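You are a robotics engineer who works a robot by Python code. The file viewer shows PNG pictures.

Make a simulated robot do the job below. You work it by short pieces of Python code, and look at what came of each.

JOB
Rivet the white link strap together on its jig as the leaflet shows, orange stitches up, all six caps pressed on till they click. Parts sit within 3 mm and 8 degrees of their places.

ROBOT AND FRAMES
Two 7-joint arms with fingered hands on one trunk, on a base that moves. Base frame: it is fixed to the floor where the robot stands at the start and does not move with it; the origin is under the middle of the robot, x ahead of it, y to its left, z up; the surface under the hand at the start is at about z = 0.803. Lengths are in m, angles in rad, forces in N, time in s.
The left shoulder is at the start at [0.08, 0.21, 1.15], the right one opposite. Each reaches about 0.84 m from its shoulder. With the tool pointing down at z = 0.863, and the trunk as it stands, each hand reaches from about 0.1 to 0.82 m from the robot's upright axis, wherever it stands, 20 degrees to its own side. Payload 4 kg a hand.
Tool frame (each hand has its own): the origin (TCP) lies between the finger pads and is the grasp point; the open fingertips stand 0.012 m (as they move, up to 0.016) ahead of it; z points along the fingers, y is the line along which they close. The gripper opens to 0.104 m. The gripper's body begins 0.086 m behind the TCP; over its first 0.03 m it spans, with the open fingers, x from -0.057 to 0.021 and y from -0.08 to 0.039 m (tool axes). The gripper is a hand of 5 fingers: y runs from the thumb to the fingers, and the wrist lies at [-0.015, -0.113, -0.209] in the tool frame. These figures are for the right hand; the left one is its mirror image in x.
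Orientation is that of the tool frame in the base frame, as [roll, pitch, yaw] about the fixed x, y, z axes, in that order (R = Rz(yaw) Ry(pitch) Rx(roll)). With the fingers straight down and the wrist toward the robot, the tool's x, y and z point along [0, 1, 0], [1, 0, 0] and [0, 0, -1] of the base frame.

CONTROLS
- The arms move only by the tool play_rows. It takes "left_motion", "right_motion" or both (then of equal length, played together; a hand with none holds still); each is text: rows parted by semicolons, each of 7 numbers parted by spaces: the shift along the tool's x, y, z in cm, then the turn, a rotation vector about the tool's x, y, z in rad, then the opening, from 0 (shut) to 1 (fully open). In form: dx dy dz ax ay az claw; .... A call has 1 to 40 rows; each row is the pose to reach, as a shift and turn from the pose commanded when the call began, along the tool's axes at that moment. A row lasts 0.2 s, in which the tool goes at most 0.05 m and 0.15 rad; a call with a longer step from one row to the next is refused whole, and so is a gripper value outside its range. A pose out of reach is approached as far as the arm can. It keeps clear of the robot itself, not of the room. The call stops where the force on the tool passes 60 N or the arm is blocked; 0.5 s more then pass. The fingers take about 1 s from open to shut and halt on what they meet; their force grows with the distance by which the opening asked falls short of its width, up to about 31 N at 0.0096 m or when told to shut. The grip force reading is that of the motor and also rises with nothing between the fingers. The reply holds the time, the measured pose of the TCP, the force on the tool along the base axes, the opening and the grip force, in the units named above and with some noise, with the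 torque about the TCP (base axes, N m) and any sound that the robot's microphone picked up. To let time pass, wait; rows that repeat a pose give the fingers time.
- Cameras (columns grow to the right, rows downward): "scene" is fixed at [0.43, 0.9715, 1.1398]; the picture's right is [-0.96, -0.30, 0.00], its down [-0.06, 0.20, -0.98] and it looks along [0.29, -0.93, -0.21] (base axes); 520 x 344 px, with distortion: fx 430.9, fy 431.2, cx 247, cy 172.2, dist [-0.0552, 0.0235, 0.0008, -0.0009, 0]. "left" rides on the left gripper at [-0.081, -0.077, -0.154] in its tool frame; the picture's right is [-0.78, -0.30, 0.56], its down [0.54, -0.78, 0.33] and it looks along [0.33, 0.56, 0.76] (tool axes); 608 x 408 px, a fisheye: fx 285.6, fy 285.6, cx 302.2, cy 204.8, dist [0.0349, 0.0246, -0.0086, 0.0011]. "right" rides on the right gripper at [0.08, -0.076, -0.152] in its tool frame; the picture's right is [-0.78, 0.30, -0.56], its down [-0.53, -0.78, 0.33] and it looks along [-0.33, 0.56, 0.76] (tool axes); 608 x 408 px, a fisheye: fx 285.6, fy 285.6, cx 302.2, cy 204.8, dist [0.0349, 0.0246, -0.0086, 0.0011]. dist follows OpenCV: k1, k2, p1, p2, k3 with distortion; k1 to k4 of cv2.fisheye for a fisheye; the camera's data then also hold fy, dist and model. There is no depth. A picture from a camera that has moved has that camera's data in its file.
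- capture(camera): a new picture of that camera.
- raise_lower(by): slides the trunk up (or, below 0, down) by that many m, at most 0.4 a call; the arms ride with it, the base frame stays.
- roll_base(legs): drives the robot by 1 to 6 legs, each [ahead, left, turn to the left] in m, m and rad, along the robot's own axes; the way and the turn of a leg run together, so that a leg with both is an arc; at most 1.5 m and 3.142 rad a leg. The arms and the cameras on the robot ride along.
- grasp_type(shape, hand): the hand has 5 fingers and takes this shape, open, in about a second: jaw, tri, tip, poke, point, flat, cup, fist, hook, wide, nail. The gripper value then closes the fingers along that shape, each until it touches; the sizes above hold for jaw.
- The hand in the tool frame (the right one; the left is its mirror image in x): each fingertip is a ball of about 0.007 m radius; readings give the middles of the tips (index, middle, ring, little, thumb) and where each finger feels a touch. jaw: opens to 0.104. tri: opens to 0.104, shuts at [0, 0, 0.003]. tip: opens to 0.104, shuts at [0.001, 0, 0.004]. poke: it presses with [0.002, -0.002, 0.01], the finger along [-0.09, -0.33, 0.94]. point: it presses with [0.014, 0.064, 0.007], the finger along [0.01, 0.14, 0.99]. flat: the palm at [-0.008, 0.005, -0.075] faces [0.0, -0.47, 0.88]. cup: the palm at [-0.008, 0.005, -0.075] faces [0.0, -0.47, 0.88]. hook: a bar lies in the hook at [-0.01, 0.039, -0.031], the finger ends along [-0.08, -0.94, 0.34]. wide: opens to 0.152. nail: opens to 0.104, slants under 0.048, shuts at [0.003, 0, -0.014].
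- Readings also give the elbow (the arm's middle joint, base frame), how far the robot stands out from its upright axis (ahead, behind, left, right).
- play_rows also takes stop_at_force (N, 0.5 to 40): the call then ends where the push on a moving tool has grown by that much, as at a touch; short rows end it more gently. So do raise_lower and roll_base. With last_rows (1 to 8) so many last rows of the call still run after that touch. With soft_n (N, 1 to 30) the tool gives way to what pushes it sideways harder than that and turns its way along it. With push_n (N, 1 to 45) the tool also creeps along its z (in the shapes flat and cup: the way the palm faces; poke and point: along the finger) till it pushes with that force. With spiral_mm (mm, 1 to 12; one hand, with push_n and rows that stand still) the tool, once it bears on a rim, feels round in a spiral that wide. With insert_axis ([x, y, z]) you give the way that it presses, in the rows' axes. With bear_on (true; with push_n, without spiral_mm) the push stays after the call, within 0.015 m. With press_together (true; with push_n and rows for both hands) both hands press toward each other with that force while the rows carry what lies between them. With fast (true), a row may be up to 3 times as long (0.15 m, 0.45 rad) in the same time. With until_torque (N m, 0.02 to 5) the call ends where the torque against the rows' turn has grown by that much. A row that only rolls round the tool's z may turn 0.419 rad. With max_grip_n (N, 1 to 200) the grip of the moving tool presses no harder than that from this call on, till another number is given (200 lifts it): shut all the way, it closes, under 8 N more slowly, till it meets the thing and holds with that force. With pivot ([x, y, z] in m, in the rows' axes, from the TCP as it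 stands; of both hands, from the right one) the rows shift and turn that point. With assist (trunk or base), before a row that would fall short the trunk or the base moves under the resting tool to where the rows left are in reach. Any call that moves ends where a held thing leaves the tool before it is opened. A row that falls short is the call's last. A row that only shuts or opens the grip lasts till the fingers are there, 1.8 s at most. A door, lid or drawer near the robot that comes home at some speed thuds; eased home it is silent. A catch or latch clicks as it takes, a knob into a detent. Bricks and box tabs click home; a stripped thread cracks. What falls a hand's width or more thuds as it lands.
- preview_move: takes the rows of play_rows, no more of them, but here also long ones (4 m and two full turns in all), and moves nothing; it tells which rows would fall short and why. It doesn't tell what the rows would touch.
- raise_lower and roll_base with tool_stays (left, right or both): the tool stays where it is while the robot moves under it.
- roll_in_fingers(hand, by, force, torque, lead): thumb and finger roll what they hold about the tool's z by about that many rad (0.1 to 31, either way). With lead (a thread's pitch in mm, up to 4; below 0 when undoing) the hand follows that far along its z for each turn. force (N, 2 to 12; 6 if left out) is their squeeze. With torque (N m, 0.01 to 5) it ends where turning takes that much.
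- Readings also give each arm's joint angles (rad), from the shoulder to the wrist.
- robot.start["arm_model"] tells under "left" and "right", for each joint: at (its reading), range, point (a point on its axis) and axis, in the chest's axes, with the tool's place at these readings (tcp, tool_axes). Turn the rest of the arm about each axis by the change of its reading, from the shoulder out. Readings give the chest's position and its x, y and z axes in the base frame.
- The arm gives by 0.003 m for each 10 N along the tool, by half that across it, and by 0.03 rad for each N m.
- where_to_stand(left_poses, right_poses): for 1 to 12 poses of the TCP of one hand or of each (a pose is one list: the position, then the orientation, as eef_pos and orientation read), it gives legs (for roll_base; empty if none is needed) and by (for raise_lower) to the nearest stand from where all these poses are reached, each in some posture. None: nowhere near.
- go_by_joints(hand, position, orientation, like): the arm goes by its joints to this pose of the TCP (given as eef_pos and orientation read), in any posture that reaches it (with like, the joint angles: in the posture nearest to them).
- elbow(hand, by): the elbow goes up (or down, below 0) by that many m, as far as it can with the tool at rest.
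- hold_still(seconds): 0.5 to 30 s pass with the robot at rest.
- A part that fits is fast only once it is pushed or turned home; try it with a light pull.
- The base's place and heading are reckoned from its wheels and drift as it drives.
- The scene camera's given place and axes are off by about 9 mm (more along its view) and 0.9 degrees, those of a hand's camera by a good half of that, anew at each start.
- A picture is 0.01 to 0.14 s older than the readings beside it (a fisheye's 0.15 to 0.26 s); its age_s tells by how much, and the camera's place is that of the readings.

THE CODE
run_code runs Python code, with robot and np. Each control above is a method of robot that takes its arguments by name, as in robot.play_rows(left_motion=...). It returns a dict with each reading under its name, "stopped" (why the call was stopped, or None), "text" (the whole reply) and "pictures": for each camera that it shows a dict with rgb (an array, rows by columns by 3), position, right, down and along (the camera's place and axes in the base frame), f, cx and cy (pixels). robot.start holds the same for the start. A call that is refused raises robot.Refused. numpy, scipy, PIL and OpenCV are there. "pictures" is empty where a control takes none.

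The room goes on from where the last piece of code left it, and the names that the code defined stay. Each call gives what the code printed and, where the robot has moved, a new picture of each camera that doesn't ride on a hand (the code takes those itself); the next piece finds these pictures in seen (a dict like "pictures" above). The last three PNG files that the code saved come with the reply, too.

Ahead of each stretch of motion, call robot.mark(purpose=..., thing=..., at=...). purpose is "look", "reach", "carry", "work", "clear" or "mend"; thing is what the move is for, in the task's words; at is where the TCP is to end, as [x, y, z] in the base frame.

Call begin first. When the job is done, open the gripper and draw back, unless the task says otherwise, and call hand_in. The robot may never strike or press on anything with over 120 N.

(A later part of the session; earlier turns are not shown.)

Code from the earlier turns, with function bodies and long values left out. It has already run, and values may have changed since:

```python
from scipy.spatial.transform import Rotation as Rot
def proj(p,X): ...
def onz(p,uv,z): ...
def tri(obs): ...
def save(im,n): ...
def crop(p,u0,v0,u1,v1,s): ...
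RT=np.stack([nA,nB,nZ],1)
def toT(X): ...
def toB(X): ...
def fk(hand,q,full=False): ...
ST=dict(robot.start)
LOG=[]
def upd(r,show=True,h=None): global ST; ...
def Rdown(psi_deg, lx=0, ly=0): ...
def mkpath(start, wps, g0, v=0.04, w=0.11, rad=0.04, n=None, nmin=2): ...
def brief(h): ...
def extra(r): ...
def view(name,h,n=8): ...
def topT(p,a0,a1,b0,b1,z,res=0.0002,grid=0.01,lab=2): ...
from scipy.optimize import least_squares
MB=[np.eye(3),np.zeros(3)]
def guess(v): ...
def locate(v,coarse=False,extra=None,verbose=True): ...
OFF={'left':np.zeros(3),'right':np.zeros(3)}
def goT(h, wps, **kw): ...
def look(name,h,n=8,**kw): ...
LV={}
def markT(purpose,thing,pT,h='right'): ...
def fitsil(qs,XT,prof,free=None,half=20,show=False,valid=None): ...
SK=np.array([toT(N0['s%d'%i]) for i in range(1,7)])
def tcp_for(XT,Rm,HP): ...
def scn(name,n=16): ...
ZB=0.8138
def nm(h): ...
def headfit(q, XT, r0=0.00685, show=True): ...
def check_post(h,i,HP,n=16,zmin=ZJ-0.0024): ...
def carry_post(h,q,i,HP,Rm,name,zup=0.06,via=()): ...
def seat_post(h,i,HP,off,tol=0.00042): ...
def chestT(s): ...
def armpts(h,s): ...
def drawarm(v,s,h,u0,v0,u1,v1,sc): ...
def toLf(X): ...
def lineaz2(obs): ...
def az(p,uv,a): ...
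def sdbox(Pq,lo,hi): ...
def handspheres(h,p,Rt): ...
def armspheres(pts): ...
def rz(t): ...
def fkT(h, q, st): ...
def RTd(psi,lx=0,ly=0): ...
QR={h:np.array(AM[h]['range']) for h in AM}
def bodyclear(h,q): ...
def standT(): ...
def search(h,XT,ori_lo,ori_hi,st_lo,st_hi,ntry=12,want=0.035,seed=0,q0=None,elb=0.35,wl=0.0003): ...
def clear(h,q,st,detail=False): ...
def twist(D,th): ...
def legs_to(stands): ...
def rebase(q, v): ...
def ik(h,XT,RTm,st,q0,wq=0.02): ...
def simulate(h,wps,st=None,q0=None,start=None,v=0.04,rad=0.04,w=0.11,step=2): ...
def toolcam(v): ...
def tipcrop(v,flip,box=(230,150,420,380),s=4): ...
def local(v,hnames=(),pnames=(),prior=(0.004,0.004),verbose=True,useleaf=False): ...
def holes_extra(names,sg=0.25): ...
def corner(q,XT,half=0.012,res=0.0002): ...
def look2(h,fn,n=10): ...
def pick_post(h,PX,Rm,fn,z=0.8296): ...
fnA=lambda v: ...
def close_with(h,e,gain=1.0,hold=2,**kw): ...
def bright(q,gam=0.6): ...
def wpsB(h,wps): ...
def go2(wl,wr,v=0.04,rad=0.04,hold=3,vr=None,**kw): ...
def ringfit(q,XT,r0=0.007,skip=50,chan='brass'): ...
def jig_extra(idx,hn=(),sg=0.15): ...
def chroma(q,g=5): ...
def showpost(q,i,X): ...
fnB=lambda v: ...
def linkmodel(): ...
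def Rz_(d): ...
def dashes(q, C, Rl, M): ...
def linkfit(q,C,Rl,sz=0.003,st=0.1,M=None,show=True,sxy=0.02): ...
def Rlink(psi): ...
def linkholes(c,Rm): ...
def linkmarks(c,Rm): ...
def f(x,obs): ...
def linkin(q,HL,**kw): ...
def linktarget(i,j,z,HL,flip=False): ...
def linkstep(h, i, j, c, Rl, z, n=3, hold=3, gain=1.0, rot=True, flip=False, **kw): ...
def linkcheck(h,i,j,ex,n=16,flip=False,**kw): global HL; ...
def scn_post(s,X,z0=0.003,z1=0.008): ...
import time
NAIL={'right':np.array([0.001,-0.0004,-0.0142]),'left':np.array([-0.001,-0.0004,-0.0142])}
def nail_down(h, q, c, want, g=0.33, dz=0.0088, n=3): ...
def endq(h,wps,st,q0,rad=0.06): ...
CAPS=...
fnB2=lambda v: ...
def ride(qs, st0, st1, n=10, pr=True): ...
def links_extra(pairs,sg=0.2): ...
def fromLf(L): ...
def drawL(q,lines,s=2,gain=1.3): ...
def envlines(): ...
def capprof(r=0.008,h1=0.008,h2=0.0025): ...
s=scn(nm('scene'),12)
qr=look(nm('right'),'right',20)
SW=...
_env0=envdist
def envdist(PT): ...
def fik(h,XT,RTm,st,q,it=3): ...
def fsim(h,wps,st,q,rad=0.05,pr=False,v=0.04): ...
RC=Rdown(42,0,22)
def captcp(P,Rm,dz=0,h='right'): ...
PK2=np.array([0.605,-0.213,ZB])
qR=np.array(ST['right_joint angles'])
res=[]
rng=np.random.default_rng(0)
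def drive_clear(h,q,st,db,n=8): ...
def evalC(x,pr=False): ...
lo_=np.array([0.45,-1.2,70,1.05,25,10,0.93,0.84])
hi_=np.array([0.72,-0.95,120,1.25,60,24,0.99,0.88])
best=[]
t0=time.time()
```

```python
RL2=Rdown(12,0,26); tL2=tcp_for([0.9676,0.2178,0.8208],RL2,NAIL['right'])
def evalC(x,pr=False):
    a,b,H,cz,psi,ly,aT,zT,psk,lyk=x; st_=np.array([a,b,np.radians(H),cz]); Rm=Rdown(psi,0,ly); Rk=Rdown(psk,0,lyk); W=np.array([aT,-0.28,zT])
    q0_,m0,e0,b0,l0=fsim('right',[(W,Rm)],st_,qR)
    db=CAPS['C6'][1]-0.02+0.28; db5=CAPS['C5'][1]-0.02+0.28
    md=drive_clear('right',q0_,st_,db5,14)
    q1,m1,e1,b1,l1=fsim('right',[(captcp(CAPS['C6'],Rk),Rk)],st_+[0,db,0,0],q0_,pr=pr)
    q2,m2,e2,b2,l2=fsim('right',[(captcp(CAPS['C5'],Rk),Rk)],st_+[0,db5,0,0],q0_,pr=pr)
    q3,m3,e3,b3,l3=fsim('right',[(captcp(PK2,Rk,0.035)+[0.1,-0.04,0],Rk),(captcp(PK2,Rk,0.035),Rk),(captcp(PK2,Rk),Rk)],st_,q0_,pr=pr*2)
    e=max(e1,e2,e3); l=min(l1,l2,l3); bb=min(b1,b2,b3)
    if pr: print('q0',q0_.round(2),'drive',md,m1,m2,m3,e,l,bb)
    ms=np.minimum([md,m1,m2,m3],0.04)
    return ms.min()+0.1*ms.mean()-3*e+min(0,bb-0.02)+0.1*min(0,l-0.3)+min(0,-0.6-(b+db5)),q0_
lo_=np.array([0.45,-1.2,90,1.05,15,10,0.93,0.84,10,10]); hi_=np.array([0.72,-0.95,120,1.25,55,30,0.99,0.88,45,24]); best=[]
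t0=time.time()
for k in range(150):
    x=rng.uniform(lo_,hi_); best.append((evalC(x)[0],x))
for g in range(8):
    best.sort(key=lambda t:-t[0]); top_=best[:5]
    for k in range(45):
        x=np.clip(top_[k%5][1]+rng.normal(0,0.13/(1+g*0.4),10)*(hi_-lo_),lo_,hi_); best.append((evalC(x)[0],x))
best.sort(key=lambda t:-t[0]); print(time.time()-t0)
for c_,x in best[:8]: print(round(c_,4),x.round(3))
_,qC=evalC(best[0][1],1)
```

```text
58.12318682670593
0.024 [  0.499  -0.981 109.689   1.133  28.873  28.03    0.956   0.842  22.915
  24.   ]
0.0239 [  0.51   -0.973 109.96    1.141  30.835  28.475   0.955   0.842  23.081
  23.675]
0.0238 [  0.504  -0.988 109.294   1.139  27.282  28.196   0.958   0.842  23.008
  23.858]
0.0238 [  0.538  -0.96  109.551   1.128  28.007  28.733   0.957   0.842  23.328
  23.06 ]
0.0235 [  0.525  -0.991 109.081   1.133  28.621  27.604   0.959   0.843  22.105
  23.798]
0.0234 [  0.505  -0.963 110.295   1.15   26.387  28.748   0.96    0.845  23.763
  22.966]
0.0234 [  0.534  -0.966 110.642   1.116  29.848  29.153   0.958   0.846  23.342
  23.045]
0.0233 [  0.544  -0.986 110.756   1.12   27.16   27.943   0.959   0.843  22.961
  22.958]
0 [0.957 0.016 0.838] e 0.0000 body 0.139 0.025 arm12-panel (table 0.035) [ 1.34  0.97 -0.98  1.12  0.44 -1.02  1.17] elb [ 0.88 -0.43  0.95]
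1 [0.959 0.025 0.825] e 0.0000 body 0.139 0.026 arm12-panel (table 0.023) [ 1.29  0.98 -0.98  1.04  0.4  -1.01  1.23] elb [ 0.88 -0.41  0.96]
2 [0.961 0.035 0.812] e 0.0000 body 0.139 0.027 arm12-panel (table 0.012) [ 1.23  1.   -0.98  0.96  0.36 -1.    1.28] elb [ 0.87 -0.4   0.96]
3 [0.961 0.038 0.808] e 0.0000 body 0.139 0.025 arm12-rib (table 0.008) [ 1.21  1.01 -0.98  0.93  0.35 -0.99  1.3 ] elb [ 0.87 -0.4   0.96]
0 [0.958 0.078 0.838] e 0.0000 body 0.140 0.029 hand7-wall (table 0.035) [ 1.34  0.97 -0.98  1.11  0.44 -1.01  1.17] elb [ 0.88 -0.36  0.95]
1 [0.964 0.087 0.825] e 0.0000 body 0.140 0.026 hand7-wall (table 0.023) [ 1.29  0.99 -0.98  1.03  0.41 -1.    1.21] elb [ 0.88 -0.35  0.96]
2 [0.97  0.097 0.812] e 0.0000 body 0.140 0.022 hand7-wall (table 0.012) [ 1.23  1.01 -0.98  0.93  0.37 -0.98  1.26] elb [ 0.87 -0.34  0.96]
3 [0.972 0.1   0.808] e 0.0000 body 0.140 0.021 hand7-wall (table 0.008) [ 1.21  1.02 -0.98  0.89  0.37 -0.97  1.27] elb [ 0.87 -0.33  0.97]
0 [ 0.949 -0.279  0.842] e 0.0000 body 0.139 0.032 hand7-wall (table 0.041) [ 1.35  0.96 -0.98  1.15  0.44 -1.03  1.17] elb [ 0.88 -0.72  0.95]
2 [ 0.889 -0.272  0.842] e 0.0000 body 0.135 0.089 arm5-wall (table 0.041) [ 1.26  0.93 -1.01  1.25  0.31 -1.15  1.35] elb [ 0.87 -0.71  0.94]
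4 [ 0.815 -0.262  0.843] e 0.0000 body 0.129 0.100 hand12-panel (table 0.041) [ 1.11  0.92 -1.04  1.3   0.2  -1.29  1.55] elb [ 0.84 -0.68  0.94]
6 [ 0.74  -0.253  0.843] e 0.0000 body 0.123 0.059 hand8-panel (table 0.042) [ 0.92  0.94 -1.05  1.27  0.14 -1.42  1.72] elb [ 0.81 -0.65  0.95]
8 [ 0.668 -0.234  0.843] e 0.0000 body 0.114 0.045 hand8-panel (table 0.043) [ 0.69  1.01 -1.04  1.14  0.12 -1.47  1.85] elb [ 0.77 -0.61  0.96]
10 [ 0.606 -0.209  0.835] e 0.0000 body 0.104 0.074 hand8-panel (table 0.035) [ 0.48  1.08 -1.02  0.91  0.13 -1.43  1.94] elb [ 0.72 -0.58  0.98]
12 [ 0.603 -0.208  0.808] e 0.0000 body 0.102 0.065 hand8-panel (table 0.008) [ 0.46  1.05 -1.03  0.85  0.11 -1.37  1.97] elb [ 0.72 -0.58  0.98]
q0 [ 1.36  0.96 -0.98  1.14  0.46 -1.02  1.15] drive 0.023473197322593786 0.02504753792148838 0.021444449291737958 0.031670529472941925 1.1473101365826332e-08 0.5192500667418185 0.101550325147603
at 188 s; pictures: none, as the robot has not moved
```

```python
def evalL(x,pr=False):
    a,b,H,cz,psi,ly,aT,zT,psk,lyk,bin_=x; st_=np.array([a,b,np.radians(H),cz]); Rm=Rdown(psi,0,ly); Rk=Rdown(psk,0,lyk); W=np.array([aT,-0.28,zT])
    q0_,m0,e0,b0,l0=fsim('right',[(W,Rm)],st_,qC); db=bin_-b
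    md=drive_clear('right',q0_,st_,db,14); t=tcp_for([0.9676,0.2178,0.8208],Rk,NAIL['right'])
    q1,m1,e1,b1,l1=fsim('right',[(t+[0,-0.01,0.022],Rk),(t,Rk)],st_+[0,db,0,0],q0_,pr=pr,v=0.025)
    if pr: print('q0',q0_.round(2),'drive',md,m1,e1,l1,b1)
    ms=np.minimum([md,m1],0.04)
    return ms.min()+0.1*ms.mean()-3*max(e0,e1)+min(0,b1-0.02)+0.1*min(0,l1-0.4),q0_
for (alo,ahi,cl,ch) in ((0.5,0.56,1.10,1.15),(0.5,0.72,1.10,1.15),(0.5,0.72,1.0,1.15)):
    lo_=np.array([alo,-1.15,100,cl,20,20,0.93,0.84,8,22,-0.68]); hi_=np.array([ahi,-0.95,130,ch,45,30,0.99,0.86,12,26,-0.60]); best=[]
    for k in range(100):
        x=rng.uniform(lo_,hi_); best.append((evalL(x)[0],x))
    for g in range(7):
        best.sort(key=lambda t:-t[0]); top_=best[:4]
        for k in range(36):
            x=np.clip(top_[k%4][1]+rng.normal(0,0.15/(1+g*0.4),11)*(hi_-lo_),lo_,hi_); best.append((evalL(x)[0],x))
    best.sort(key=lambda t:-t[0]); print(round(best[0][0],4),best[0][1].round(3).tolist()); evalL(best[0][1],4)
```

```text
-0.0066 [0.56, -1.112, 120.679, 1.1, 45.0, 24.343, 0.935, 0.854, 11.683, 25.319, -0.6]
0 [0.936 0.231 0.853] e 0.0000 body 0.153 0.014 arm5-panel (table 0.053) [ 1.2   1.25 -0.89  0.65  0.72 -0.93  0.81] elb [ 0.89 -0.21  0.99]
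4 [0.957 0.219 0.837] e 0.0000 body 0.151 0.012 arm9-rib (table 0.037) [ 1.19  1.21 -0.97  0.72  0.42 -1.04  1.36] elb [ 0.88 -0.22  0.98]
8 [0.967 0.223 0.808] e 0.0000 body 0.147 -0.007 arm5-panel (table 0.007) [ 1.1   1.21 -0.99  0.57  0.31 -1.03  1.59] elb [ 0.86 -0.2   0.98]
q0 [ 1.2   1.25 -0.89  0.63  0.74 -0.92  0.77] drive 0.007598745323336202 -0.006649133167699675 1.8594114368849544e-08 0.5381924560851018 0.1468626759169988
0.0189 [0.668, -1.15, 128.148, 1.107, 38.199, 22.602, 0.954, 0.849, 11.563, 25.342, -0.604]
0 [0.955 0.264 0.848] e 0.0000 body 0.151 0.025 hand4-sill (table 0.049) [ 1.18  1.23 -0.91  0.66  0.49 -1.    1.15] elb [ 0.94 -0.18  1.  ]
4 [0.965 0.222 0.833] e 0.0000 body 0.147 0.018 arm12-panel (table 0.032) [ 1.23  1.12 -0.97  0.9   0.22 -1.24  1.65] elb [ 0.94 -0.2   0.97]
7 [0.967 0.223 0.808] e 0.0000 body 0.145 0.020 arm9-rib (table 0.007) [ 1.19  1.1  -0.98  0.83  0.17 -1.22  1.75] elb [ 0.93 -0.19  0.96]
q0 [ 1.17  1.24 -0.91  0.64  0.51 -0.99  1.11] drive 0.02060456174289621 0.01702341403857706 1.942897639084217e-08 0.6265551745237881 0.1445690887863325
0.0184 [0.667, -1.15, 123.228, 1.008, 20.0, 28.835, 0.971, 0.842, 11.245, 25.065, -0.612]
0 [0.971 0.255 0.841] e 0.0000 body 0.149 0.028 hand7-wall (table 0.038) [ 1.03  1.36 -0.87  0.69  0.34 -1.23  1.51] elb [ 0.94 -0.18  0.93]
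4 [0.967 0.221 0.811] e 0.0000 body 0.147 0.020 arm9-rib (table 0.010) [ 1.04  1.29 -0.92  0.81  0.25 -1.39  1.68] elb [ 0.94 -0.18  0.91]
5 [0.967 0.223 0.808] e 0.0000 body 0.147 0.019 arm9-rib (table 0.007) [ 1.03  1.29 -0.92  0.8   0.25 -1.38  1.68] elb [ 0.94 -0.18  0.91]
q0 [ 1.02  1.37 -0.87  0.67  0.35 -1.21  1.5 ] drive 0.0167112844606912 0.017358597799867134 9.474904828320659e-09 0.5835633715682256 0.14689237282924744
at 188 s; pictures: none, as the robot has not moved
```

```python
def opt(fn,lo_,hi_,n0=100,G=7,n=36):
    best=[]
    for k in range(n0):
        x=rng.uniform(lo_,hi_); best.append((fn(x)[0],x))
    for g in range(G):
        best.sort(key=lambda t:-t[0]); top_=best[:4]
        for k in range(n):
            x=np.clip(top_[k%4][1]+rng.normal(0,0.15/(1+g*0.4),len(lo_))*(hi_-lo_),lo_,hi_); best.append((fn(x)[0],x))
    best.sort(key=lambda t:-t[0]); print(round(best[0][0],4),best[0][1].round(3).tolist()); return best[0][1]
xC=opt(evalC,np.array([0.62,-1.15,112,1.08,20,20,0.94,0.84,18,20]),np.array([0.68,-0.98,128,1.15,45,30,0.98,0.86,30,24]))
_,qC=evalC(xC,2)
xL=opt(evalL,np.array([xC[0],-1.12,xC[2],xC[3],20,20,0.94,0.84,8,22,-0.66]),np.array([xC[0]+0.03,-0.98,xC[2]+6,xC[3]+1e-4,45,30,0.99,0.86,12.5,26,-0.605]))
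evalL(xL,2)
```

```text
0.0215 [0.621, -1.06, 127.405, 1.138, 31.492, 24.721, 0.956, 0.844, 26.475, 20.949]
0 [0.957 0.016 0.839] e 0.0000 body 0.142 0.023 arm12-panel (table 0.039) [ 1.46  0.98 -0.96  1.08  0.35 -1.09  1.26] elb [ 0.93 -0.42  0.96]
2 [0.961 0.034 0.812] e 0.0000 body 0.144 0.028 arm12-panel (table 0.014) [ 1.35  1.02 -0.96  0.9   0.3  -1.05  1.34] elb [ 0.91 -0.4   0.97]
3 [0.962 0.037 0.807] e 0.0000 body 0.144 0.027 arm12-rib (table 0.010) [ 1.33  1.03 -0.96  0.86  0.29 -1.05  1.35] elb [ 0.91 -0.39  0.97]
0 [0.958 0.078 0.839] e 0.0000 body 0.142 0.028 hand7-wall (table 0.039) [ 1.46  0.98 -0.96  1.08  0.35 -1.09  1.25] elb [ 0.93 -0.36  0.96]
2 [0.97  0.096 0.812] e 0.0000 body 0.144 0.020 hand7-wall (table 0.014) [ 1.36  1.03 -0.96  0.88  0.31 -1.04  1.32] elb [ 0.92 -0.34  0.97]
3 [0.973 0.099 0.807] e 0.0000 body 0.145 0.019 hand7-wall (table 0.010) [ 1.34  1.04 -0.96  0.84  0.3  -1.03  1.33] elb [ 0.91 -0.33  0.98]
0 [ 0.949 -0.279  0.844] e 0.0000 body 0.141 0.028 arm5-wall (table 0.045) [ 1.47  0.97 -0.96  1.12  0.35 -1.11  1.26] elb [ 0.93 -0.72  0.96]
4 [ 0.815 -0.263  0.843] e 0.0000 body 0.137 0.077 arm5-wall (table 0.044) [ 1.18  0.98 -1.    1.14  0.19 -1.32  1.59] elb [ 0.88 -0.67  0.96]
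8 [ 0.668 -0.235  0.842] e 0.0000 body 0.124 0.044 hand8-panel (table 0.045) [ 0.74  1.12 -0.99  0.83  0.16 -1.41  1.84] elb [ 0.78 -0.61  1.  ]
12 [ 0.604 -0.209  0.807] e 0.0000 body 0.108 0.065 hand8-panel (table 0.010) [ 0.44  1.23 -0.96  0.34  0.18 -1.2   1.92] elb [ 0.7  -0.59  1.03]
q0 [ 1.48  0.98 -0.96  1.11  0.36 -1.1   1.24] drive 0.020096437108694576 0.023358086187196578 0.019256973101239652 0.0275703764891006 3.292991845224987e-07 0.30642104437327655 0.10797646767701478
0.0154 [0.651, -1.12, 127.483, 1.138, 27.583, 21.937, 0.969, 0.848, 12.401, 23.821, -0.612]
0 [0.969 0.227 0.847] e 0.0000 body 0.148 0.022 hand4-sill (table 0.048) [ 1.22  1.14 -0.93  0.75  0.33 -1.07  1.37] elb [ 0.93 -0.2   1.  ]
2 [0.968 0.217 0.835] e 0.0000 body 0.145 0.019 arm12-panel (table 0.036) [ 1.2   1.11 -0.95  0.78  0.22 -1.15  1.59] elb [ 0.92 -0.21  0.99]
4 [0.967 0.221 0.812] e 0.0000 body 0.143 0.015 arm9-rib (table 0.012) [ 1.14  1.1  -0.96  0.68  0.17 -1.12  1.71] elb [ 0.91 -0.2   0.99]
5 [0.967 0.223 0.807] e 0.0000 body 0.142 0.014 arm9-rib (table 0.008) [ 1.13  1.1  -0.96  0.66  0.17 -1.1   1.71] elb [ 0.91 -0.2   0.99]
q0 [ 1.22  1.15 -0.93  0.74  0.34 -1.06  1.34] drive 0.014566949554980599 0.013960484266880388 1.1571741583806282e-08 0.6241945839871194 0.1423165955007325
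at 188 s; pictures: none, as the robot has not moved
```

```python
qs={'left':np.array(ST['left_joint angles']),'right':np.array(ST['right_joint angles'])}
s0=standT(); s1=np.array([0.11,-0.62,np.radians(15),s0[3]]); s2=np.array([0.60,-1.04,np.radians(120),s0[3]])
ride(qs,s0,s1,n=6); print(); ride(qs,s1,s2,n=8)
RP=Rdown(31,0,26); WP=np.array([0.955,-0.29,0.846])
qC,*rest=fsim('right',[([0.78,-0.42,0.93],Rdown(80,0,14)),(WP,RP)],s2,qs['right'],pr=2); print(rest)
print(drive_clear('right',qC,s2,0.365,14))
```

```text
[0.099 0.133] -10 base 0.077 | l [0.59 0.28 0.89] 0.090 hand8-panel (table 0.092) | r [ 0.57 -0.19  0.98] 0.183 hand8-panel (table 0.189)
[0.078 0.009] -6 base 0.098 | l [0.55 0.19 0.89] 0.124 hand8-panel (table 0.092) | r [ 0.57 -0.28  0.98] 0.201 hand8-panel (table 0.189)
[ 0.066 -0.117] -2 base 0.110 | l [0.53 0.09 0.89] 0.153 hand8-panel (table 0.092) | r [ 0.58 -0.37  0.98] 0.245 hand8-panel (table 0.199)
[ 0.063 -0.244] 2 base 0.113 | l [0.51 0.   0.89] 0.176 hand8-panel (table 0.092) | r [ 0.59 -0.46  0.98] 0.304 hand8-panel (table 0.239)
[ 0.07 -0.37] 7 base 0.114 | l [ 0.49 -0.09  0.89] 0.194 hand8-panel (table 0.092) | r [ 0.61 -0.55  0.98] 0.350 hand7-wall (table 0.297)
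[ 0.085 -0.496] 11 base 0.143 | l [ 0.49 -0.19  0.89] 0.206 hand8-panel (table 0.092) | r [ 0.64 -0.63  0.98] 0.320 hand7-wall (table 0.365)
[ 0.11 -0.62] 15 base 0.197 | l [ 0.49 -0.28  0.89] 0.221 hand8-panel (table 0.092) | r [ 0.67 -0.72  0.98] 0.285 hand7-wall (table 0.436)

[ 0.11 -0.62] 15 base 0.197 | l [ 0.49 -0.28  0.89] 0.221 hand8-panel (table 0.092) | r [ 0.67 -0.72  0.98] 0.285 hand7-wall (table 0.436)
[ 0.116 -0.713] 28 base 0.263 | l [ 0.41 -0.3   0.89] 0.269 arm12-table (table 0.097) | r [ 0.69 -0.68  0.98] 0.268 hand7-wall (table 0.399)
[ 0.142 -0.802] 41 base 0.321 | l [ 0.34 -0.33  0.89] 0.321 arm12-table (table 0.133) | r [ 0.69 -0.64  0.98] 0.263 hand7-wall (table 0.363)
[ 0.188 -0.883] 54 base 0.372 | l [ 0.27 -0.38  0.89] 0.383 arm12-table (table 0.193) | r [ 0.68 -0.6   0.98] 0.268 arm5-wall (table 0.330)
[ 0.251 -0.951] 68 base 0.414 | l [ 0.22 -0.44  0.89] 0.448 arm12-table (table 0.263) | r [ 0.67 -0.56  0.98] 0.194 arm5-wall (table 0.301)
[ 0.328 -1.003] 81 base 0.448 | l [ 0.18 -0.52  0.89] 0.513 arm12-table (table 0.335) | r [ 0.65 -0.53  0.98] 0.133 arm5-wall (table 0.278)
[ 0.415 -1.036] 94 base 0.472 | l [ 0.16 -0.6   0.89] 0.574 arm12-table (table 0.404) | r [ 0.62 -0.5   0.98] 0.088 arm5-wall (table 0.261)
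[ 0.507 -1.049] 107 base 0.484 | l [ 0.16 -0.68  0.89] 0.630 arm12-table (table 0.469) | r [ 0.59 -0.48  0.98] 0.061 arm5-wall (table 0.249)
[ 0.6  -1.04] 120 base 0.475 | l [ 0.18 -0.76  0.89] 0.565 arm0-wall (table 0.529) | r [ 0.55 -0.47  0.98] 0.054 arm5-wall (table 0.241)
0 [ 0.554 -0.471  0.98 ] e 0.0000 body 0.148 0.051 arm5-wall (table 0.240) [ 1.06  1.27 -1.17  1.76  1.21 -1.37  0.19] elb [ 0.9  -0.63  1.06]
2 [ 0.589 -0.463  0.972] e 0.0000 body 0.151 0.029 arm5-wall (table 0.228) [ 1.17  1.22 -1.18  1.81  1.14 -1.37  0.29] elb [ 0.93 -0.66  1.04]
4 [ 0.633 -0.453  0.963] e 0.0000 body 0.153 0.008 arm5-wall (table 0.215) [ 1.3   1.16 -1.19  1.86  1.06 -1.37  0.4 ] elb [ 0.95 -0.69  1.03]
6 [ 0.677 -0.443  0.953] e 0.0000 body 0.152 -0.005 arm5-wall (table 0.200) [ 1.41  1.11 -1.19  1.87  0.99 -1.37  0.51] elb [ 0.96 -0.71  1.01]
8 [ 0.722 -0.433  0.943] e 0.0000 body 0.149 -0.013 arm5-wall (table 0.185) [ 1.5   1.06 -1.19  1.87  0.91 -1.38  0.61] elb [ 0.97 -0.74  1.  ]
10 [ 0.766 -0.422  0.933] e 0.0000 body 0.146 -0.016 arm5-wall (table 0.170) [ 1.57  1.02 -1.19  1.84  0.84 -1.39  0.71] elb [ 0.97 -0.76  0.99]
12 [ 0.809 -0.398  0.916] e 0.0000 body 0.142 -0.012 arm5-wall (table 0.145) [ 1.61  0.97 -1.18  1.75  0.74 -1.34  0.81] elb [ 0.97 -0.77  0.98]
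14 [ 0.852 -0.367  0.895] e 0.0000 body 0.139 -0.005 arm5-wall (table 0.114) [ 1.59  0.94 -1.16  1.62  0.61 -1.26  0.92] elb [ 0.96 -0.77  0.97]
16 [ 0.895 -0.335  0.875] e 0.0000 body 0.138 0.004 arm5-wall (table 0.086) [ 1.54  0.92 -1.12  1.47  0.5  -1.18  1.07] elb [ 0.95 -0.76  0.96]
18 [ 0.938 -0.303  0.854] e 0.0000 body 0.138 0.012 arm5-wall (table 0.058) [ 1.46  0.93 -1.07  1.27  0.4  -1.1   1.23] elb [ 0.94 -0.74  0.97]
20 [ 0.955 -0.29   0.846] e 0.0000 body 0.139 0.016 arm5-wall (table 0.047) [ 1.42  0.94 -1.05  1.17  0.36 -1.07  1.31] elb [ 0.94 -0.73  0.97]
[np.float64(-0.015806941714751443), np.float64(3.0300831973891518e-09), np.float64(0.13764896743213445), np.float64(0.262384506248738)]
0.016113967488545378
at 188 s; pictures: none, as the robot has not moved
```

```python
s2=np.array([0.515,-1.02,np.radians(110),s0[3]])
ride(qs,s1,s2,n=4)
RP=Rdown(30,0,27); WP=np.array([0.955,-0.29,0.846])
qC,*rest=fsim('right',[([0.80,-0.40,0.92],Rdown(70,0,16)),(WP,RP)],s2,qs['right'],pr=4); print(rest)
for db in np.arange(0,0.38,0.04): print(round(-0.29+db,3),clear('right',qC,s2+[0,db,0,0],True))
Rk=Rdown(24,0,23)
for cn in ('C6','C5'):
    fsim('right',[(captcp(CAPS[cn],Rk),Rk)],s2+[0,CAPS[cn][1]+0.27,0,0],qC,pr=3)
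fsim('right',[(captcp(PK2,Rk,0.035)+[0.1,-0.04,0],Rk),(captcp(PK2,Rk,0.035),Rk),(captcp(PK2,Rk),Rk)],s2,qC,pr=4)
print(legs_to([(0.11,-0.62,15),(0.515,-1.02,110)]))
```

```text
[ 0.11 -0.62] 15 base 0.197 | l [ 0.49 -0.28  0.89] 0.221 hand8-panel (table 0.092) | r [ 0.67 -0.72  0.98] 0.285 hand7-wall (table 0.436)
[ 0.137 -0.777] 39 base 0.302 | l [ 0.35 -0.32  0.89] 0.309 arm12-table (table 0.123) | r [ 0.69 -0.64  0.98] 0.262 hand7-wall (table 0.362)
[ 0.224 -0.909] 63 base 0.383 | l [ 0.23 -0.4   0.89] 0.417 arm12-table (table 0.231) | r [ 0.68 -0.56  0.98] 0.222 arm5-wall (table 0.298)
[ 0.358 -0.995] 86 base 0.436 | l [ 0.16 -0.53  0.89] 0.529 arm12-table (table 0.356) | r [ 0.63 -0.49  0.98] 0.118 arm5-wall (table 0.253)
[ 0.515 -1.02 ] 110 base 0.455 | l [ 0.15 -0.67  0.89] 0.627 arm12-table (table 0.472) | r [ 0.56 -0.45  0.98] 0.072 arm5-wall (table 0.231)
0 [ 0.568 -0.451  0.98 ] e 0.0000 body 0.148 0.070 arm5-wall (table 0.229) [ 1.06  1.27 -1.17  1.76  1.21 -1.37  0.19] elb [ 0.89 -0.67  1.06]
4 [ 0.647 -0.433  0.96 ] e 0.0000 body 0.152 0.041 arm5-wall (table 0.201) [ 1.27  1.16 -1.18  1.8   1.07 -1.34  0.37] elb [ 0.91 -0.72  1.03]
8 [ 0.735 -0.414  0.937] e 0.0000 body 0.149 0.032 arm5-wall (table 0.170) [ 1.43  1.07 -1.18  1.75  0.93 -1.32  0.56] elb [ 0.92 -0.77  1.  ]
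12 [ 0.824 -0.383  0.909] e 0.0000 body 0.144 0.036 arm5-wall (table 0.132) [ 1.48  1.   -1.15  1.59  0.76 -1.25  0.77] elb [ 0.92 -0.79  0.98]
16 [ 0.914 -0.319  0.865] e 0.0000 body 0.141 0.052 arm5-wall (table 0.073) [ 1.37  0.98 -1.07  1.24  0.55 -1.05  1.04] elb [ 0.9  -0.76  0.98]
19 [ 0.955 -0.29   0.846] e 0.0000 body 0.141 0.024 hand7-wall (table 0.047) [ 1.27  1.01 -1.02  1.01  0.47 -0.95  1.2 ] elb [ 0.89 -0.74  0.98]
[np.float64(0.02439042655873659), np.float64(5.487276792927166e-09), np.float64(0.14129314216043082), np.float64(0.38400881274141807)]
-0.29 0.024 hand7-wall (table 0.047)
-0.25 0.025 hand7-wall (table 0.044)
-0.21 0.026 hand7-wall (table 0.044)
-0.17 0.026 hand7-wall (table 0.044)
-0.13 0.023 hand14-panel (table 0.044)
-0.09 0.025 hand14-panel (table 0.044)
-0.05 0.024 arm12-panel (table 0.044)
-0.01 0.021 arm12-panel (table 0.044)
0.03 0.023 arm12-panel (table 0.044)
0.07 0.026 arm12-panel (table 0.044)
0 [0.956 0.016 0.841] e 0.0000 body 0.141 0.023 arm12-panel (table 0.039) [ 1.25  1.01 -1.02  0.98  0.45 -0.95  1.21] elb [ 0.89 -0.43  0.99]
3 [0.961 0.037 0.808] e 0.0000 body 0.139 0.023 arm10-panel (table 0.008) [ 1.1   1.06 -1.03  0.75  0.38 -0.91  1.33] elb [ 0.87 -0.4   1.  ]
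0 [0.957 0.078 0.841] e 0.0000 body 0.141 0.028 arm12-panel (table 0.039) [ 1.25  1.01 -1.02  0.98  0.46 -0.95  1.21] elb [ 0.89 -0.37  0.99]
3 [0.972 0.099 0.808] e 0.0000 body 0.139 0.021 hand7-wall (table 0.008) [ 1.1   1.07 -1.02  0.71  0.4  -0.88  1.3 ] elb [ 0.87 -0.33  1.  ]
0 [ 0.948 -0.289  0.846] e 0.0000 body 0.141 0.032 hand7-wall (table 0.047) [ 1.26  1.   -1.03  1.02  0.45 -0.97  1.22] elb [ 0.89 -0.74  0.98]
4 [ 0.814 -0.267  0.844] e 0.0000 body 0.130 0.103 hand12-panel (table 0.044) [ 1.    0.99 -1.07  1.11  0.24 -1.2   1.59] elb [ 0.85 -0.69  0.98]
8 [ 0.669 -0.234  0.843] e 0.0000 body 0.112 0.045 hand8-panel (table 0.043) [ 0.57  1.09 -1.06  0.86  0.18 -1.33  1.86] elb [ 0.76 -0.62  1.01]
12 [ 0.603 -0.209  0.808] e 0.0000 body 0.094 0.065 hand8-panel (table 0.008) [ 0.28  1.17 -1.04  0.46  0.2  -1.17  1.95] elb [ 0.69 -0.6   1.03]
[[-0.0216, -0.7593, 0.4364], [-0.1887, -0.6116, 1.6581]]
at 188 s; pictures: none, as the robot has not moved
```

```python
markT('reach','cap',[0.962,0.037,0.808],'right')
r=robot.roll_base(legs=legs_to([(0.11,-0.62,15),(0.515,-1.02,110)])); upd(r,False); extra(r); brief('left'); brief('right')
r=robot.hold_still(seconds=0.5); upd(r,False)
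v=view(nm('right'),'right',16); save(v['rgb'],'a'); vl=view(nm('left'),'left',16); save(vl['rgb'],'b')
q=locate(v,coarse=True); print(standT())
```

```text
> cut short: leg 2
left T [ 0.1092 -0.678   0.8888] F [0.3, -0.7, -0.4] gap 0.0397 grip 0.1 q [1.367, 0.606, -1.201, 1.998, 0.885, -1.379, 0.386] t 196.4 chest z 1.1497
right T [ 0.5079 -0.4292  0.9771] F [1.0, 0.7, 0.4] gap 0.04 grip 0.0 q [1.044, 1.279, -1.169, 1.751, 1.213, -1.367, 0.176] t 196.4 chest z 1.1497
few features 0
few features 0
few features 0
[ 0.51228092 -1.00249382  2.00130776  1.1511    ]
at 197 s; pictures: scene, a.png, b.png
```

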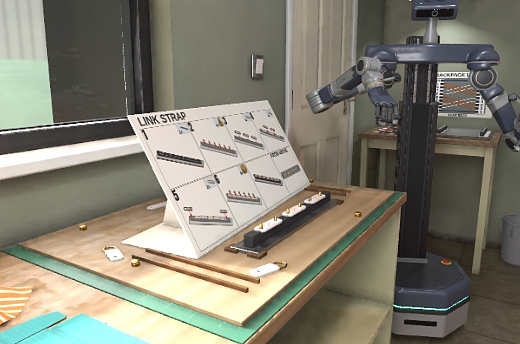

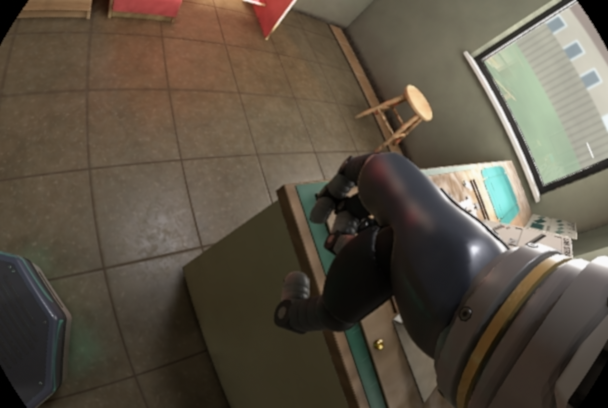

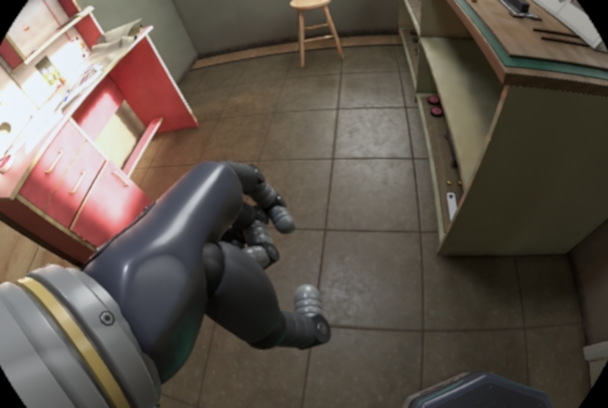

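```python
print(LOG[-2]['text']); print({k:v for k,v in LOG[-2].items() if k not in robot.start and k!='text'})
print(np.degrees(standT()[2]))
s=scn(nm('scene'),16); save(crop(s,330,0,520,344,3),'a')
```

```text
time_s: 196.4
left_eef_pos: [-0.0557, -0.6845, 0.8888]
left_orientation: [3.126, 0.432, -2.928]
left_wrist_force: [0.3, -0.7, -0.4]
left_wrist_torque: [-0.02, 0.02, -0.06]
left_finger_gap: 0.0397
left_gripper_force: 0.1
left_shape: nail
left_fingertips: [[-0.0004, 0.027, -0.0129], [0.0096, -0.0039, -0.0472], [0.0252, -0.0066, -0.0552], [0.0369, -0.0083, -0.0625], [-0.0007, -0.0279, -0.0151]]
left_joint angles: [1.367, 0.606, -1.201, 1.998, 0.885, -1.379, 0.386]
left_elbow: [-0.1379, -1.0707, 0.8986]
right_eef_pos: [0.3909, -0.538, 0.9771]
right_orientation: [3.14, -0.002, -2.556]
right_wrist_force: [1.0, 0.7, 0.4]
right_wrist_torque: [-0.01, -0.01, 0.03]
right_finger_gap: 0.04
right_gripper_force: 0.0
right_shape: nail
right_fingertips: [[0.0026, 0.0262, -0.0135], [-0.0089, -0.0039, -0.0469], [-0.0254, -0.007, -0.055], [-0.0363, -0.0078, -0.0617], [0.0021, -0.0281, -0.0145]]
right_joint angles: [1.044, 1.279, -1.169, 1.751, 1.213, -1.367, 0.176]
right_elbow: [0.6708, -0.8053, 1.0593]
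trunk travel left (down, up): [-0.525, 0.315]
robot x, y, heading: [0.2464, -1.0897, 1.755]
stands out: [0.584, 0.27, 0.441, 0.542]
chest position: [0.2508, -1.0935, 1.1497]
chest axes: [[-0.1812, 0.9834, -0.0018], [-0.9834, -0.1812, 0.0013], [0.0009, 0.002, 1.0]]
cut short: leg 2
{'cut short': 'leg 2'}
114.66648805748265
at 197 s; pictures: a.png
```

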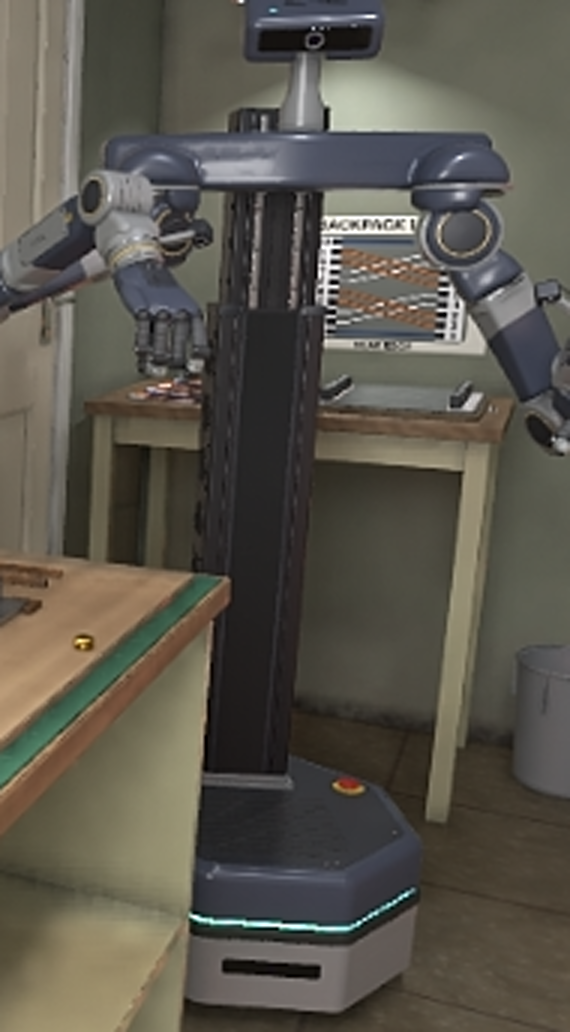

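```python
# board, mat and bench corners from the earlier well-located right picture
def cornerT(q,uv,z): return toT(onz(q,uv,z))
BRD=cornerT(qr,(209.5,381.5),ZB); print(BRD)
def benchlines():
    return [[[0.4625,-0.2485,ZB],[0.474,0.55,ZB]],[[0.4625,-0.2485,ZB],[1.02,-0.258,ZB]],[[0.575,-0.125,0.822],[0.707,-0.128,0.822]],[[0.575,-0.167,0.822],[0.707,-0.169,0.822]],[CAPS['C2'],CAPS['C2']+[0,0,0.009]],[CAPS['C1'],CAPS['C1']+[0,0,0.009]],[SK[0],SK[5]]]
save(drawL(guess(v),envlines()+benchlines(),gain=1.3),'a'); save(drawL(guess(vl),envlines()+benchlines(),gain=1.3),'b')
```

```text
[ 0.46381406 -0.2493937   0.8138    ]
at 197 s; pictures: a.png, b.png
```

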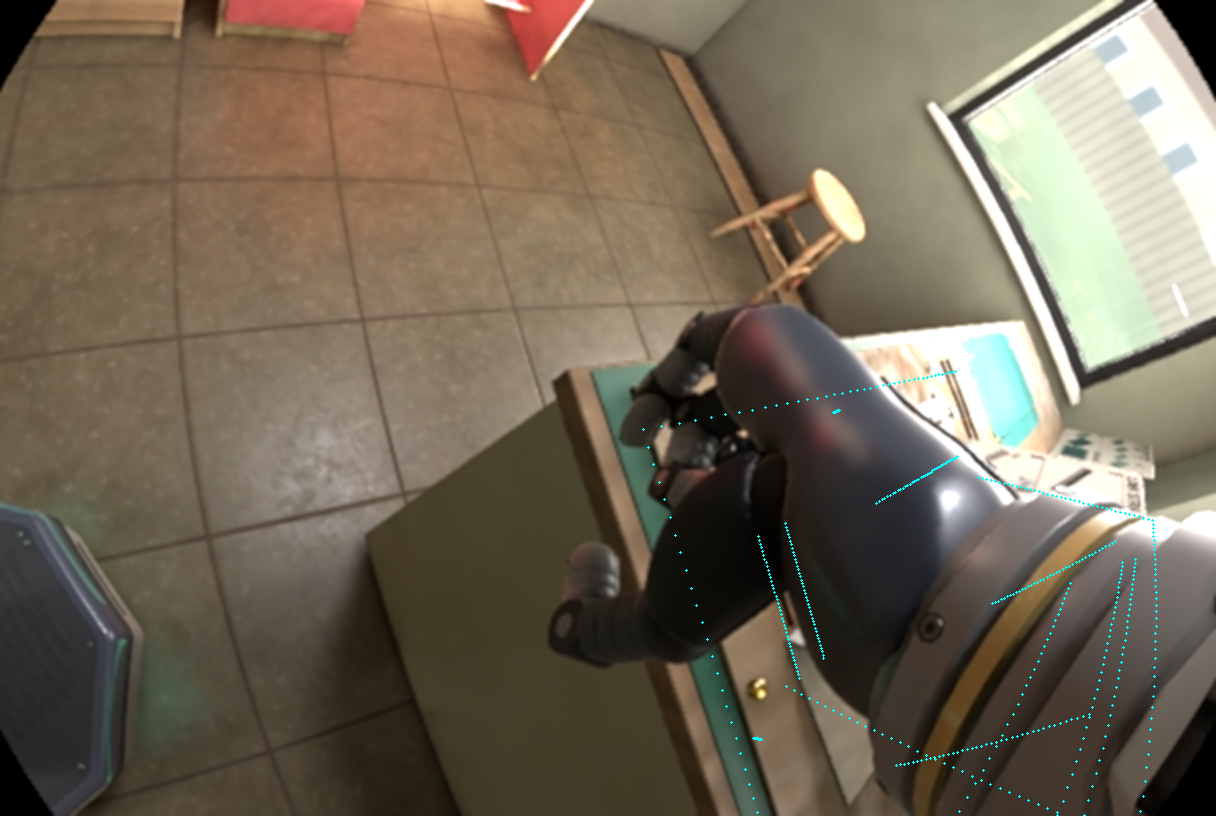

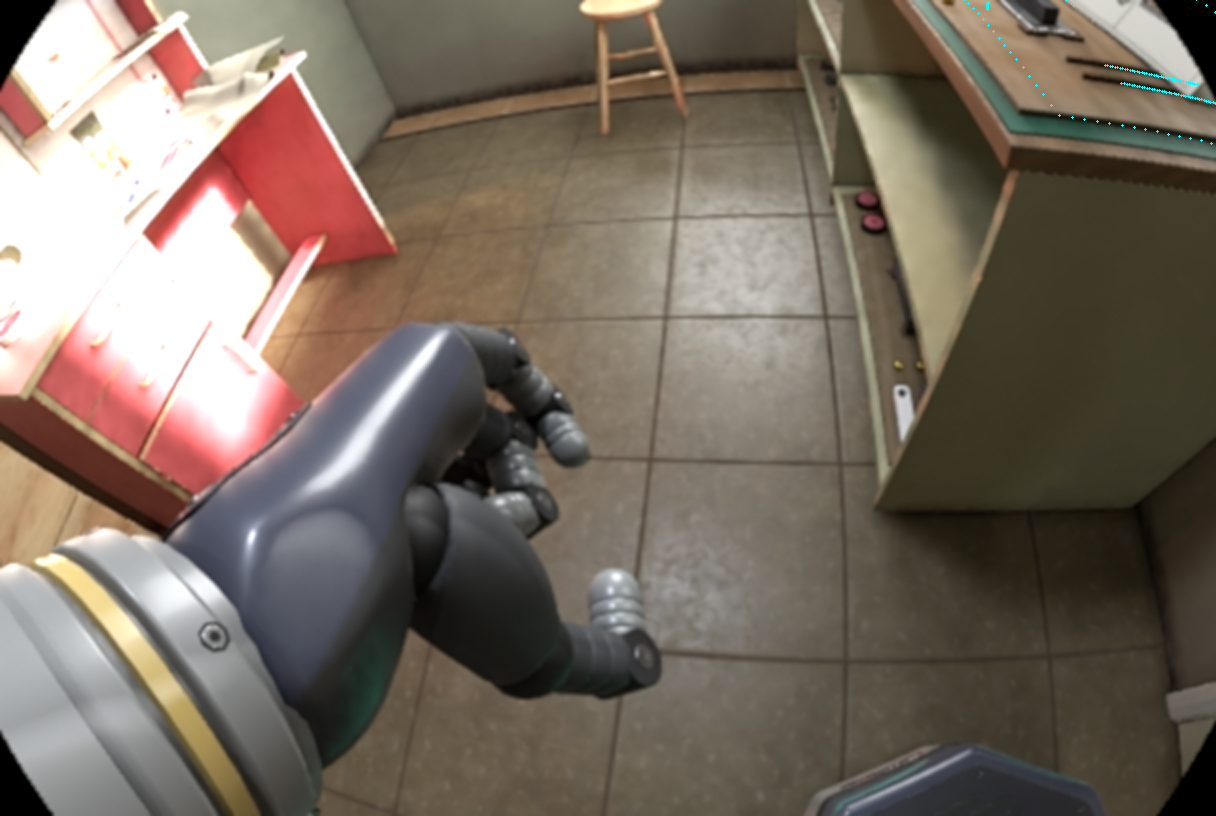

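```python
X=CAPS['C2'].copy()
for it in range(3): X=fitsil([LV[k] for k in ('r121','r122','r125')],X,capprof(0.0076,0.007,0.002),half=16)
print('C2',X); CAPS['C2']=X
print('bench corner',cornerT(LV['r121'],(383,371),0.803))
def planar_fit(obs,x0=(0,0,0),pr=True):
    # obs: (raw view, table point, pixel); fits MB
    M0,t0=MB[0].copy(),MB[1].copy(); c0=toB(np.r_[standT()[:2],0])
    def setM(x): MB[0]=rz(x[2])@M0; MB[1]=rz(x[2])@(t0-c0)+c0+toB([x[0],x[1],0])
    def f(x):
        setM(x); return np.concatenate([proj(guess(v_),toB(np.array(X_,float)))-uv for v_,X_,uv in obs])
    s_=least_squares(f,x0,loss='soft_l1',x_scale=0.01,diff_step=None); setM(s_.x)
    if pr: print('shift',s_.x[:2].round(4),'turn deg %.2f'%np.degrees(s_.x[2]),'res',s_.fun.reshape(-1,2).round(1).tolist(),'stand',standT().round(4),np.degrees(standT()[2]).round(1))
MBold=[MB[0].copy(),MB[1].copy()]
planar_fit([(v,CAPS['C2']+[0,0,0.005],(379,344.5)),(v,[0.707,-0.185,0.819],(397,318.5)),(v,[0.44,-0.292,0.803],(284,185)),
 (vl,BRD,(510.5,56)),(vl,[0.44,-0.292,0.803],(505.5,73.5)),(vl,[0.575,-0.125,0.818],(534,30)),(vl,[0.575,-0.167,0.818],(541.5,38.5)),(vl,[0.707,-0.185,0.819],(595.5,47))])
OFF['left']*=0; OFF['right']*=0
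save(drawL(guess(v),envlines()+benchlines(),gain=1.3),'a'); save(drawL(guess(vl),envlines()+benchlines(),gain=1.3),'b')
```

```text
C2 [ 0.74420862 -0.25795599  0.8138    ]
bench corner [ 0.43652999 -0.29714245  0.803     ]
shift [-0.016  -0.0057] turn deg -4.13 res [[-4.7, 12.0], [-4.6, -2.8], [0.6, 0.4], [1.3, -0.6], [2.7, -1.6], [-1.9, -0.6], [-0.5, -0.4], [-3.7, 1.6]] stand [ 0.4963 -1.0081  1.9293  1.1511] 110.5
at 197 s; pictures: a.png, b.png
```

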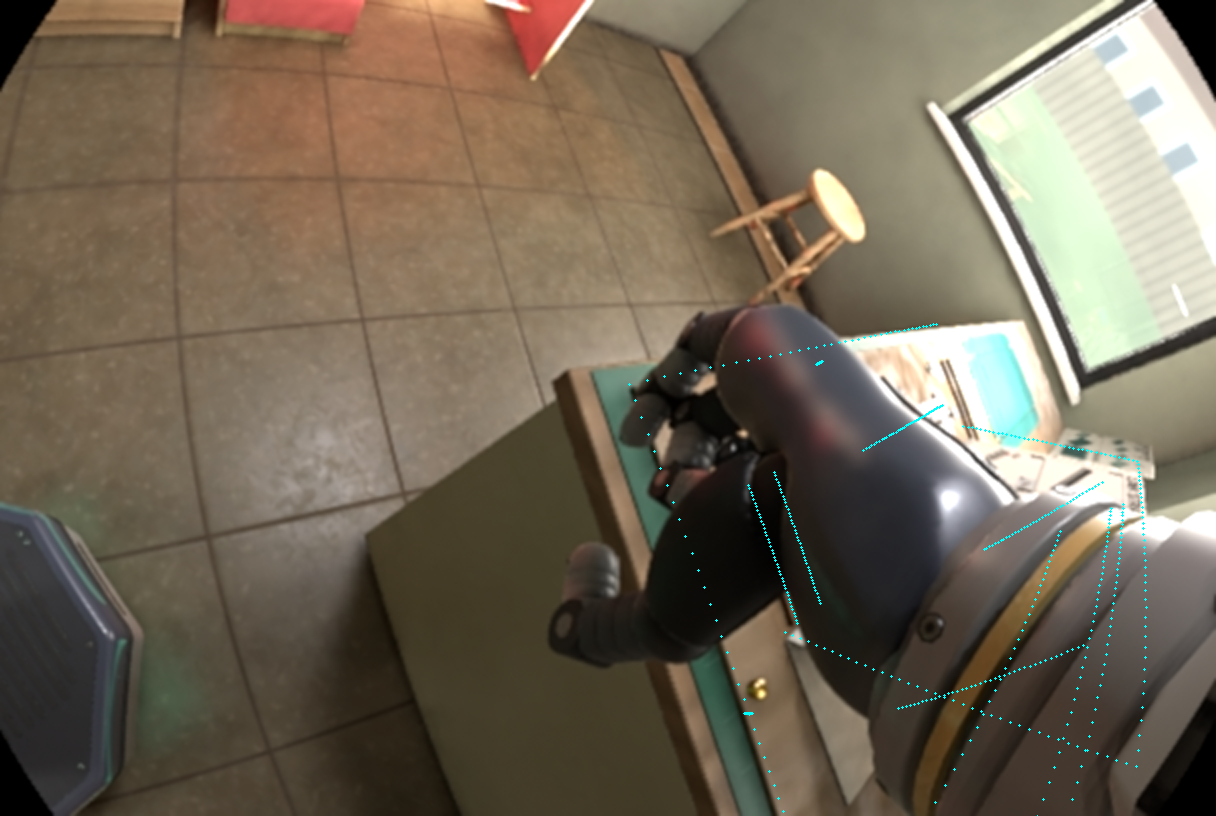

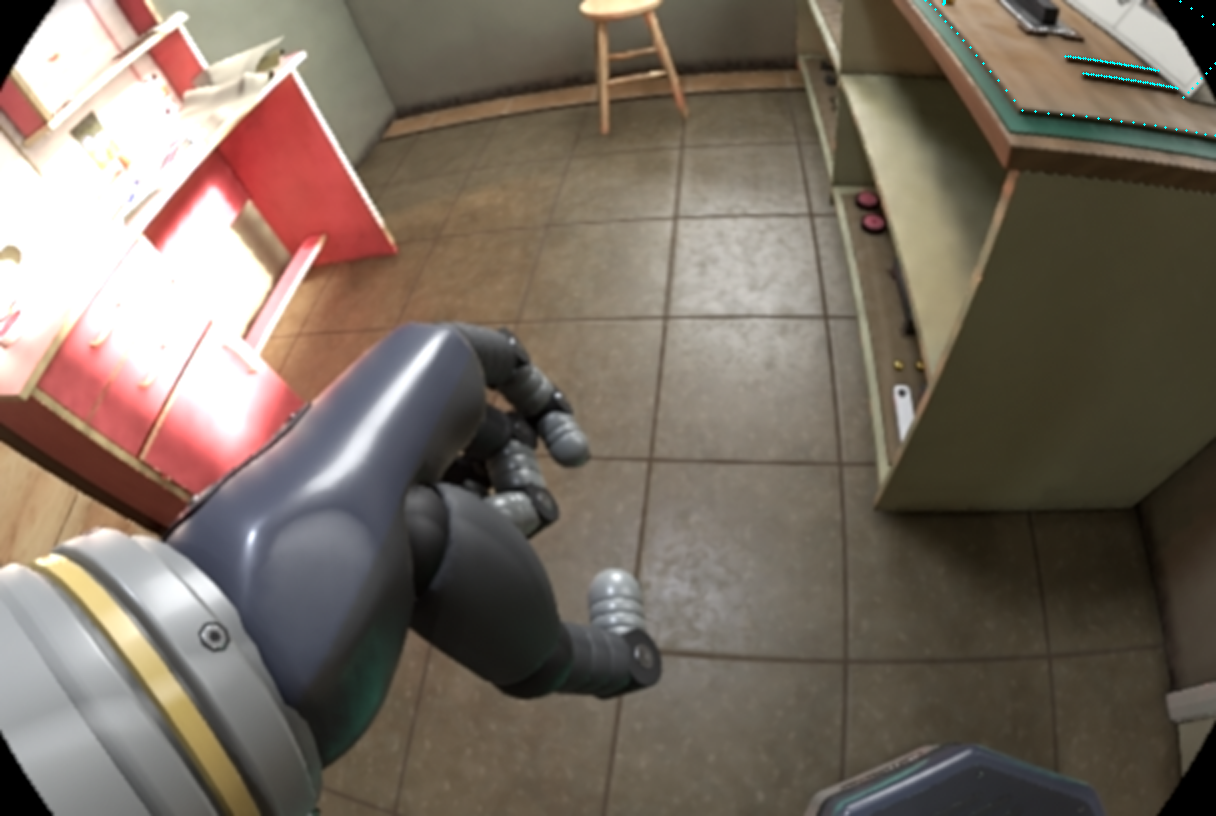

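```python
planar_fit([(v,[0.707,-0.185,0.819],(400,319)),(v,[0.438,-0.294,0.803],(284,185)),
 (vl,BRD,(510.5,56)),(vl,[0.438,-0.294,0.803],(505.5,73.5)),(vl,[0.575,-0.125,0.818],(534,30)),(vl,[0.575,-0.167,0.818],(541.5,38.5)),(vl,[0.707,-0.185,0.819],(595.5,47))])
CAPS['C2']=toT(onz(guess(v),(379,344.5),0.819)); CAPS['C2'][2]=ZB; print(CAPS['C2'])
W1=np.array([0.925,-0.28,0.856]); wps=[([0.78,-0.39,0.92],Rdown(70,0,16),0.3),(W1,RP,0.28)]
fsim('right',wps,standT(),np.array(ST['right_joint angles']),pr=4)
r=goT('right',wps,v=0.04,w=0.13,rad=0.08,hold=3)
v=view(nm('right'),'right',20); save(drawL(guess(v),envlines()+benchlines()+[[CAPS[k],CAPS[k]+[0,0,0.009]] for k in ('C5','C6')],gain=1.5),'a')
print(clear('right',np.array(ST['right_joint angles']),standT(),True))
```

```text
shift [ 0.0143 -0.0005] turn deg 1.19 res [[-8.3, -0.9], [0.2, -0.4], [1.7, -0.9], [2.0, -1.5], [-0.2, -0.2], [0.9, -0.0], [-1.9, 2.6]] stand [ 0.5107 -1.0086  1.95    1.1511] 111.7
[ 0.7309597  -0.23514842  0.8138    ]
0 [ 0.547 -0.438  0.979] e 0.0000 body 0.148 0.085 arm5-wall (table 0.222) [ 1.06  1.27 -1.17  1.76  1.21 -1.37  0.19] elb [ 0.87 -0.65  1.06]
4 [ 0.625 -0.422  0.959] e 0.0000 body 0.152 0.054 arm5-wall (table 0.195) [ 1.28  1.16 -1.19  1.81  1.07 -1.35  0.38] elb [ 0.9  -0.7   1.03]
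8 [ 0.713 -0.404  0.937] e 0.0000 body 0.149 0.042 arm5-wall (table 0.165) [ 1.45  1.06 -1.18  1.79  0.91 -1.33  0.59] elb [ 0.91 -0.75  1.  ]
12 [ 0.8   -0.374  0.911] e 0.0000 body 0.144 0.046 arm5-wall (table 0.130) [ 1.51  0.99 -1.16  1.65  0.75 -1.29  0.8 ] elb [ 0.91 -0.77  0.98]
16 [ 0.886 -0.309  0.873] e 0.0000 body 0.141 0.062 arm5-wall (table 0.077) [ 1.4   0.97 -1.08  1.32  0.52 -1.11  1.09] elb [ 0.89 -0.75  0.97]
19 [ 0.925 -0.28   0.856] e 0.0000 body 0.141 0.055 hand7-wall (table 0.055) [ 1.31  0.99 -1.03  1.12  0.43 -1.03  1.25] elb [ 0.88 -0.73  0.98]
  > left_mean force: [0.15, -0.02, 0.14]
  > right_mean force: [-0.03, -0.02, -0.04]
  > right joints allow a turn about the tool's z of: [1.222, -0.698]
right T [ 0.8826 -0.2566  0.8528] F [-0.7, 0.3, -0.2] gap 0.0291 grip 0.1 q [1.312, 0.983, -1.026, 1.126, 0.431, -1.031, 1.244] t 201.6 chest z 1.1501
0.056 hand7-wall (table 0.056)
at 202 s; pictures: scene, a.png
```

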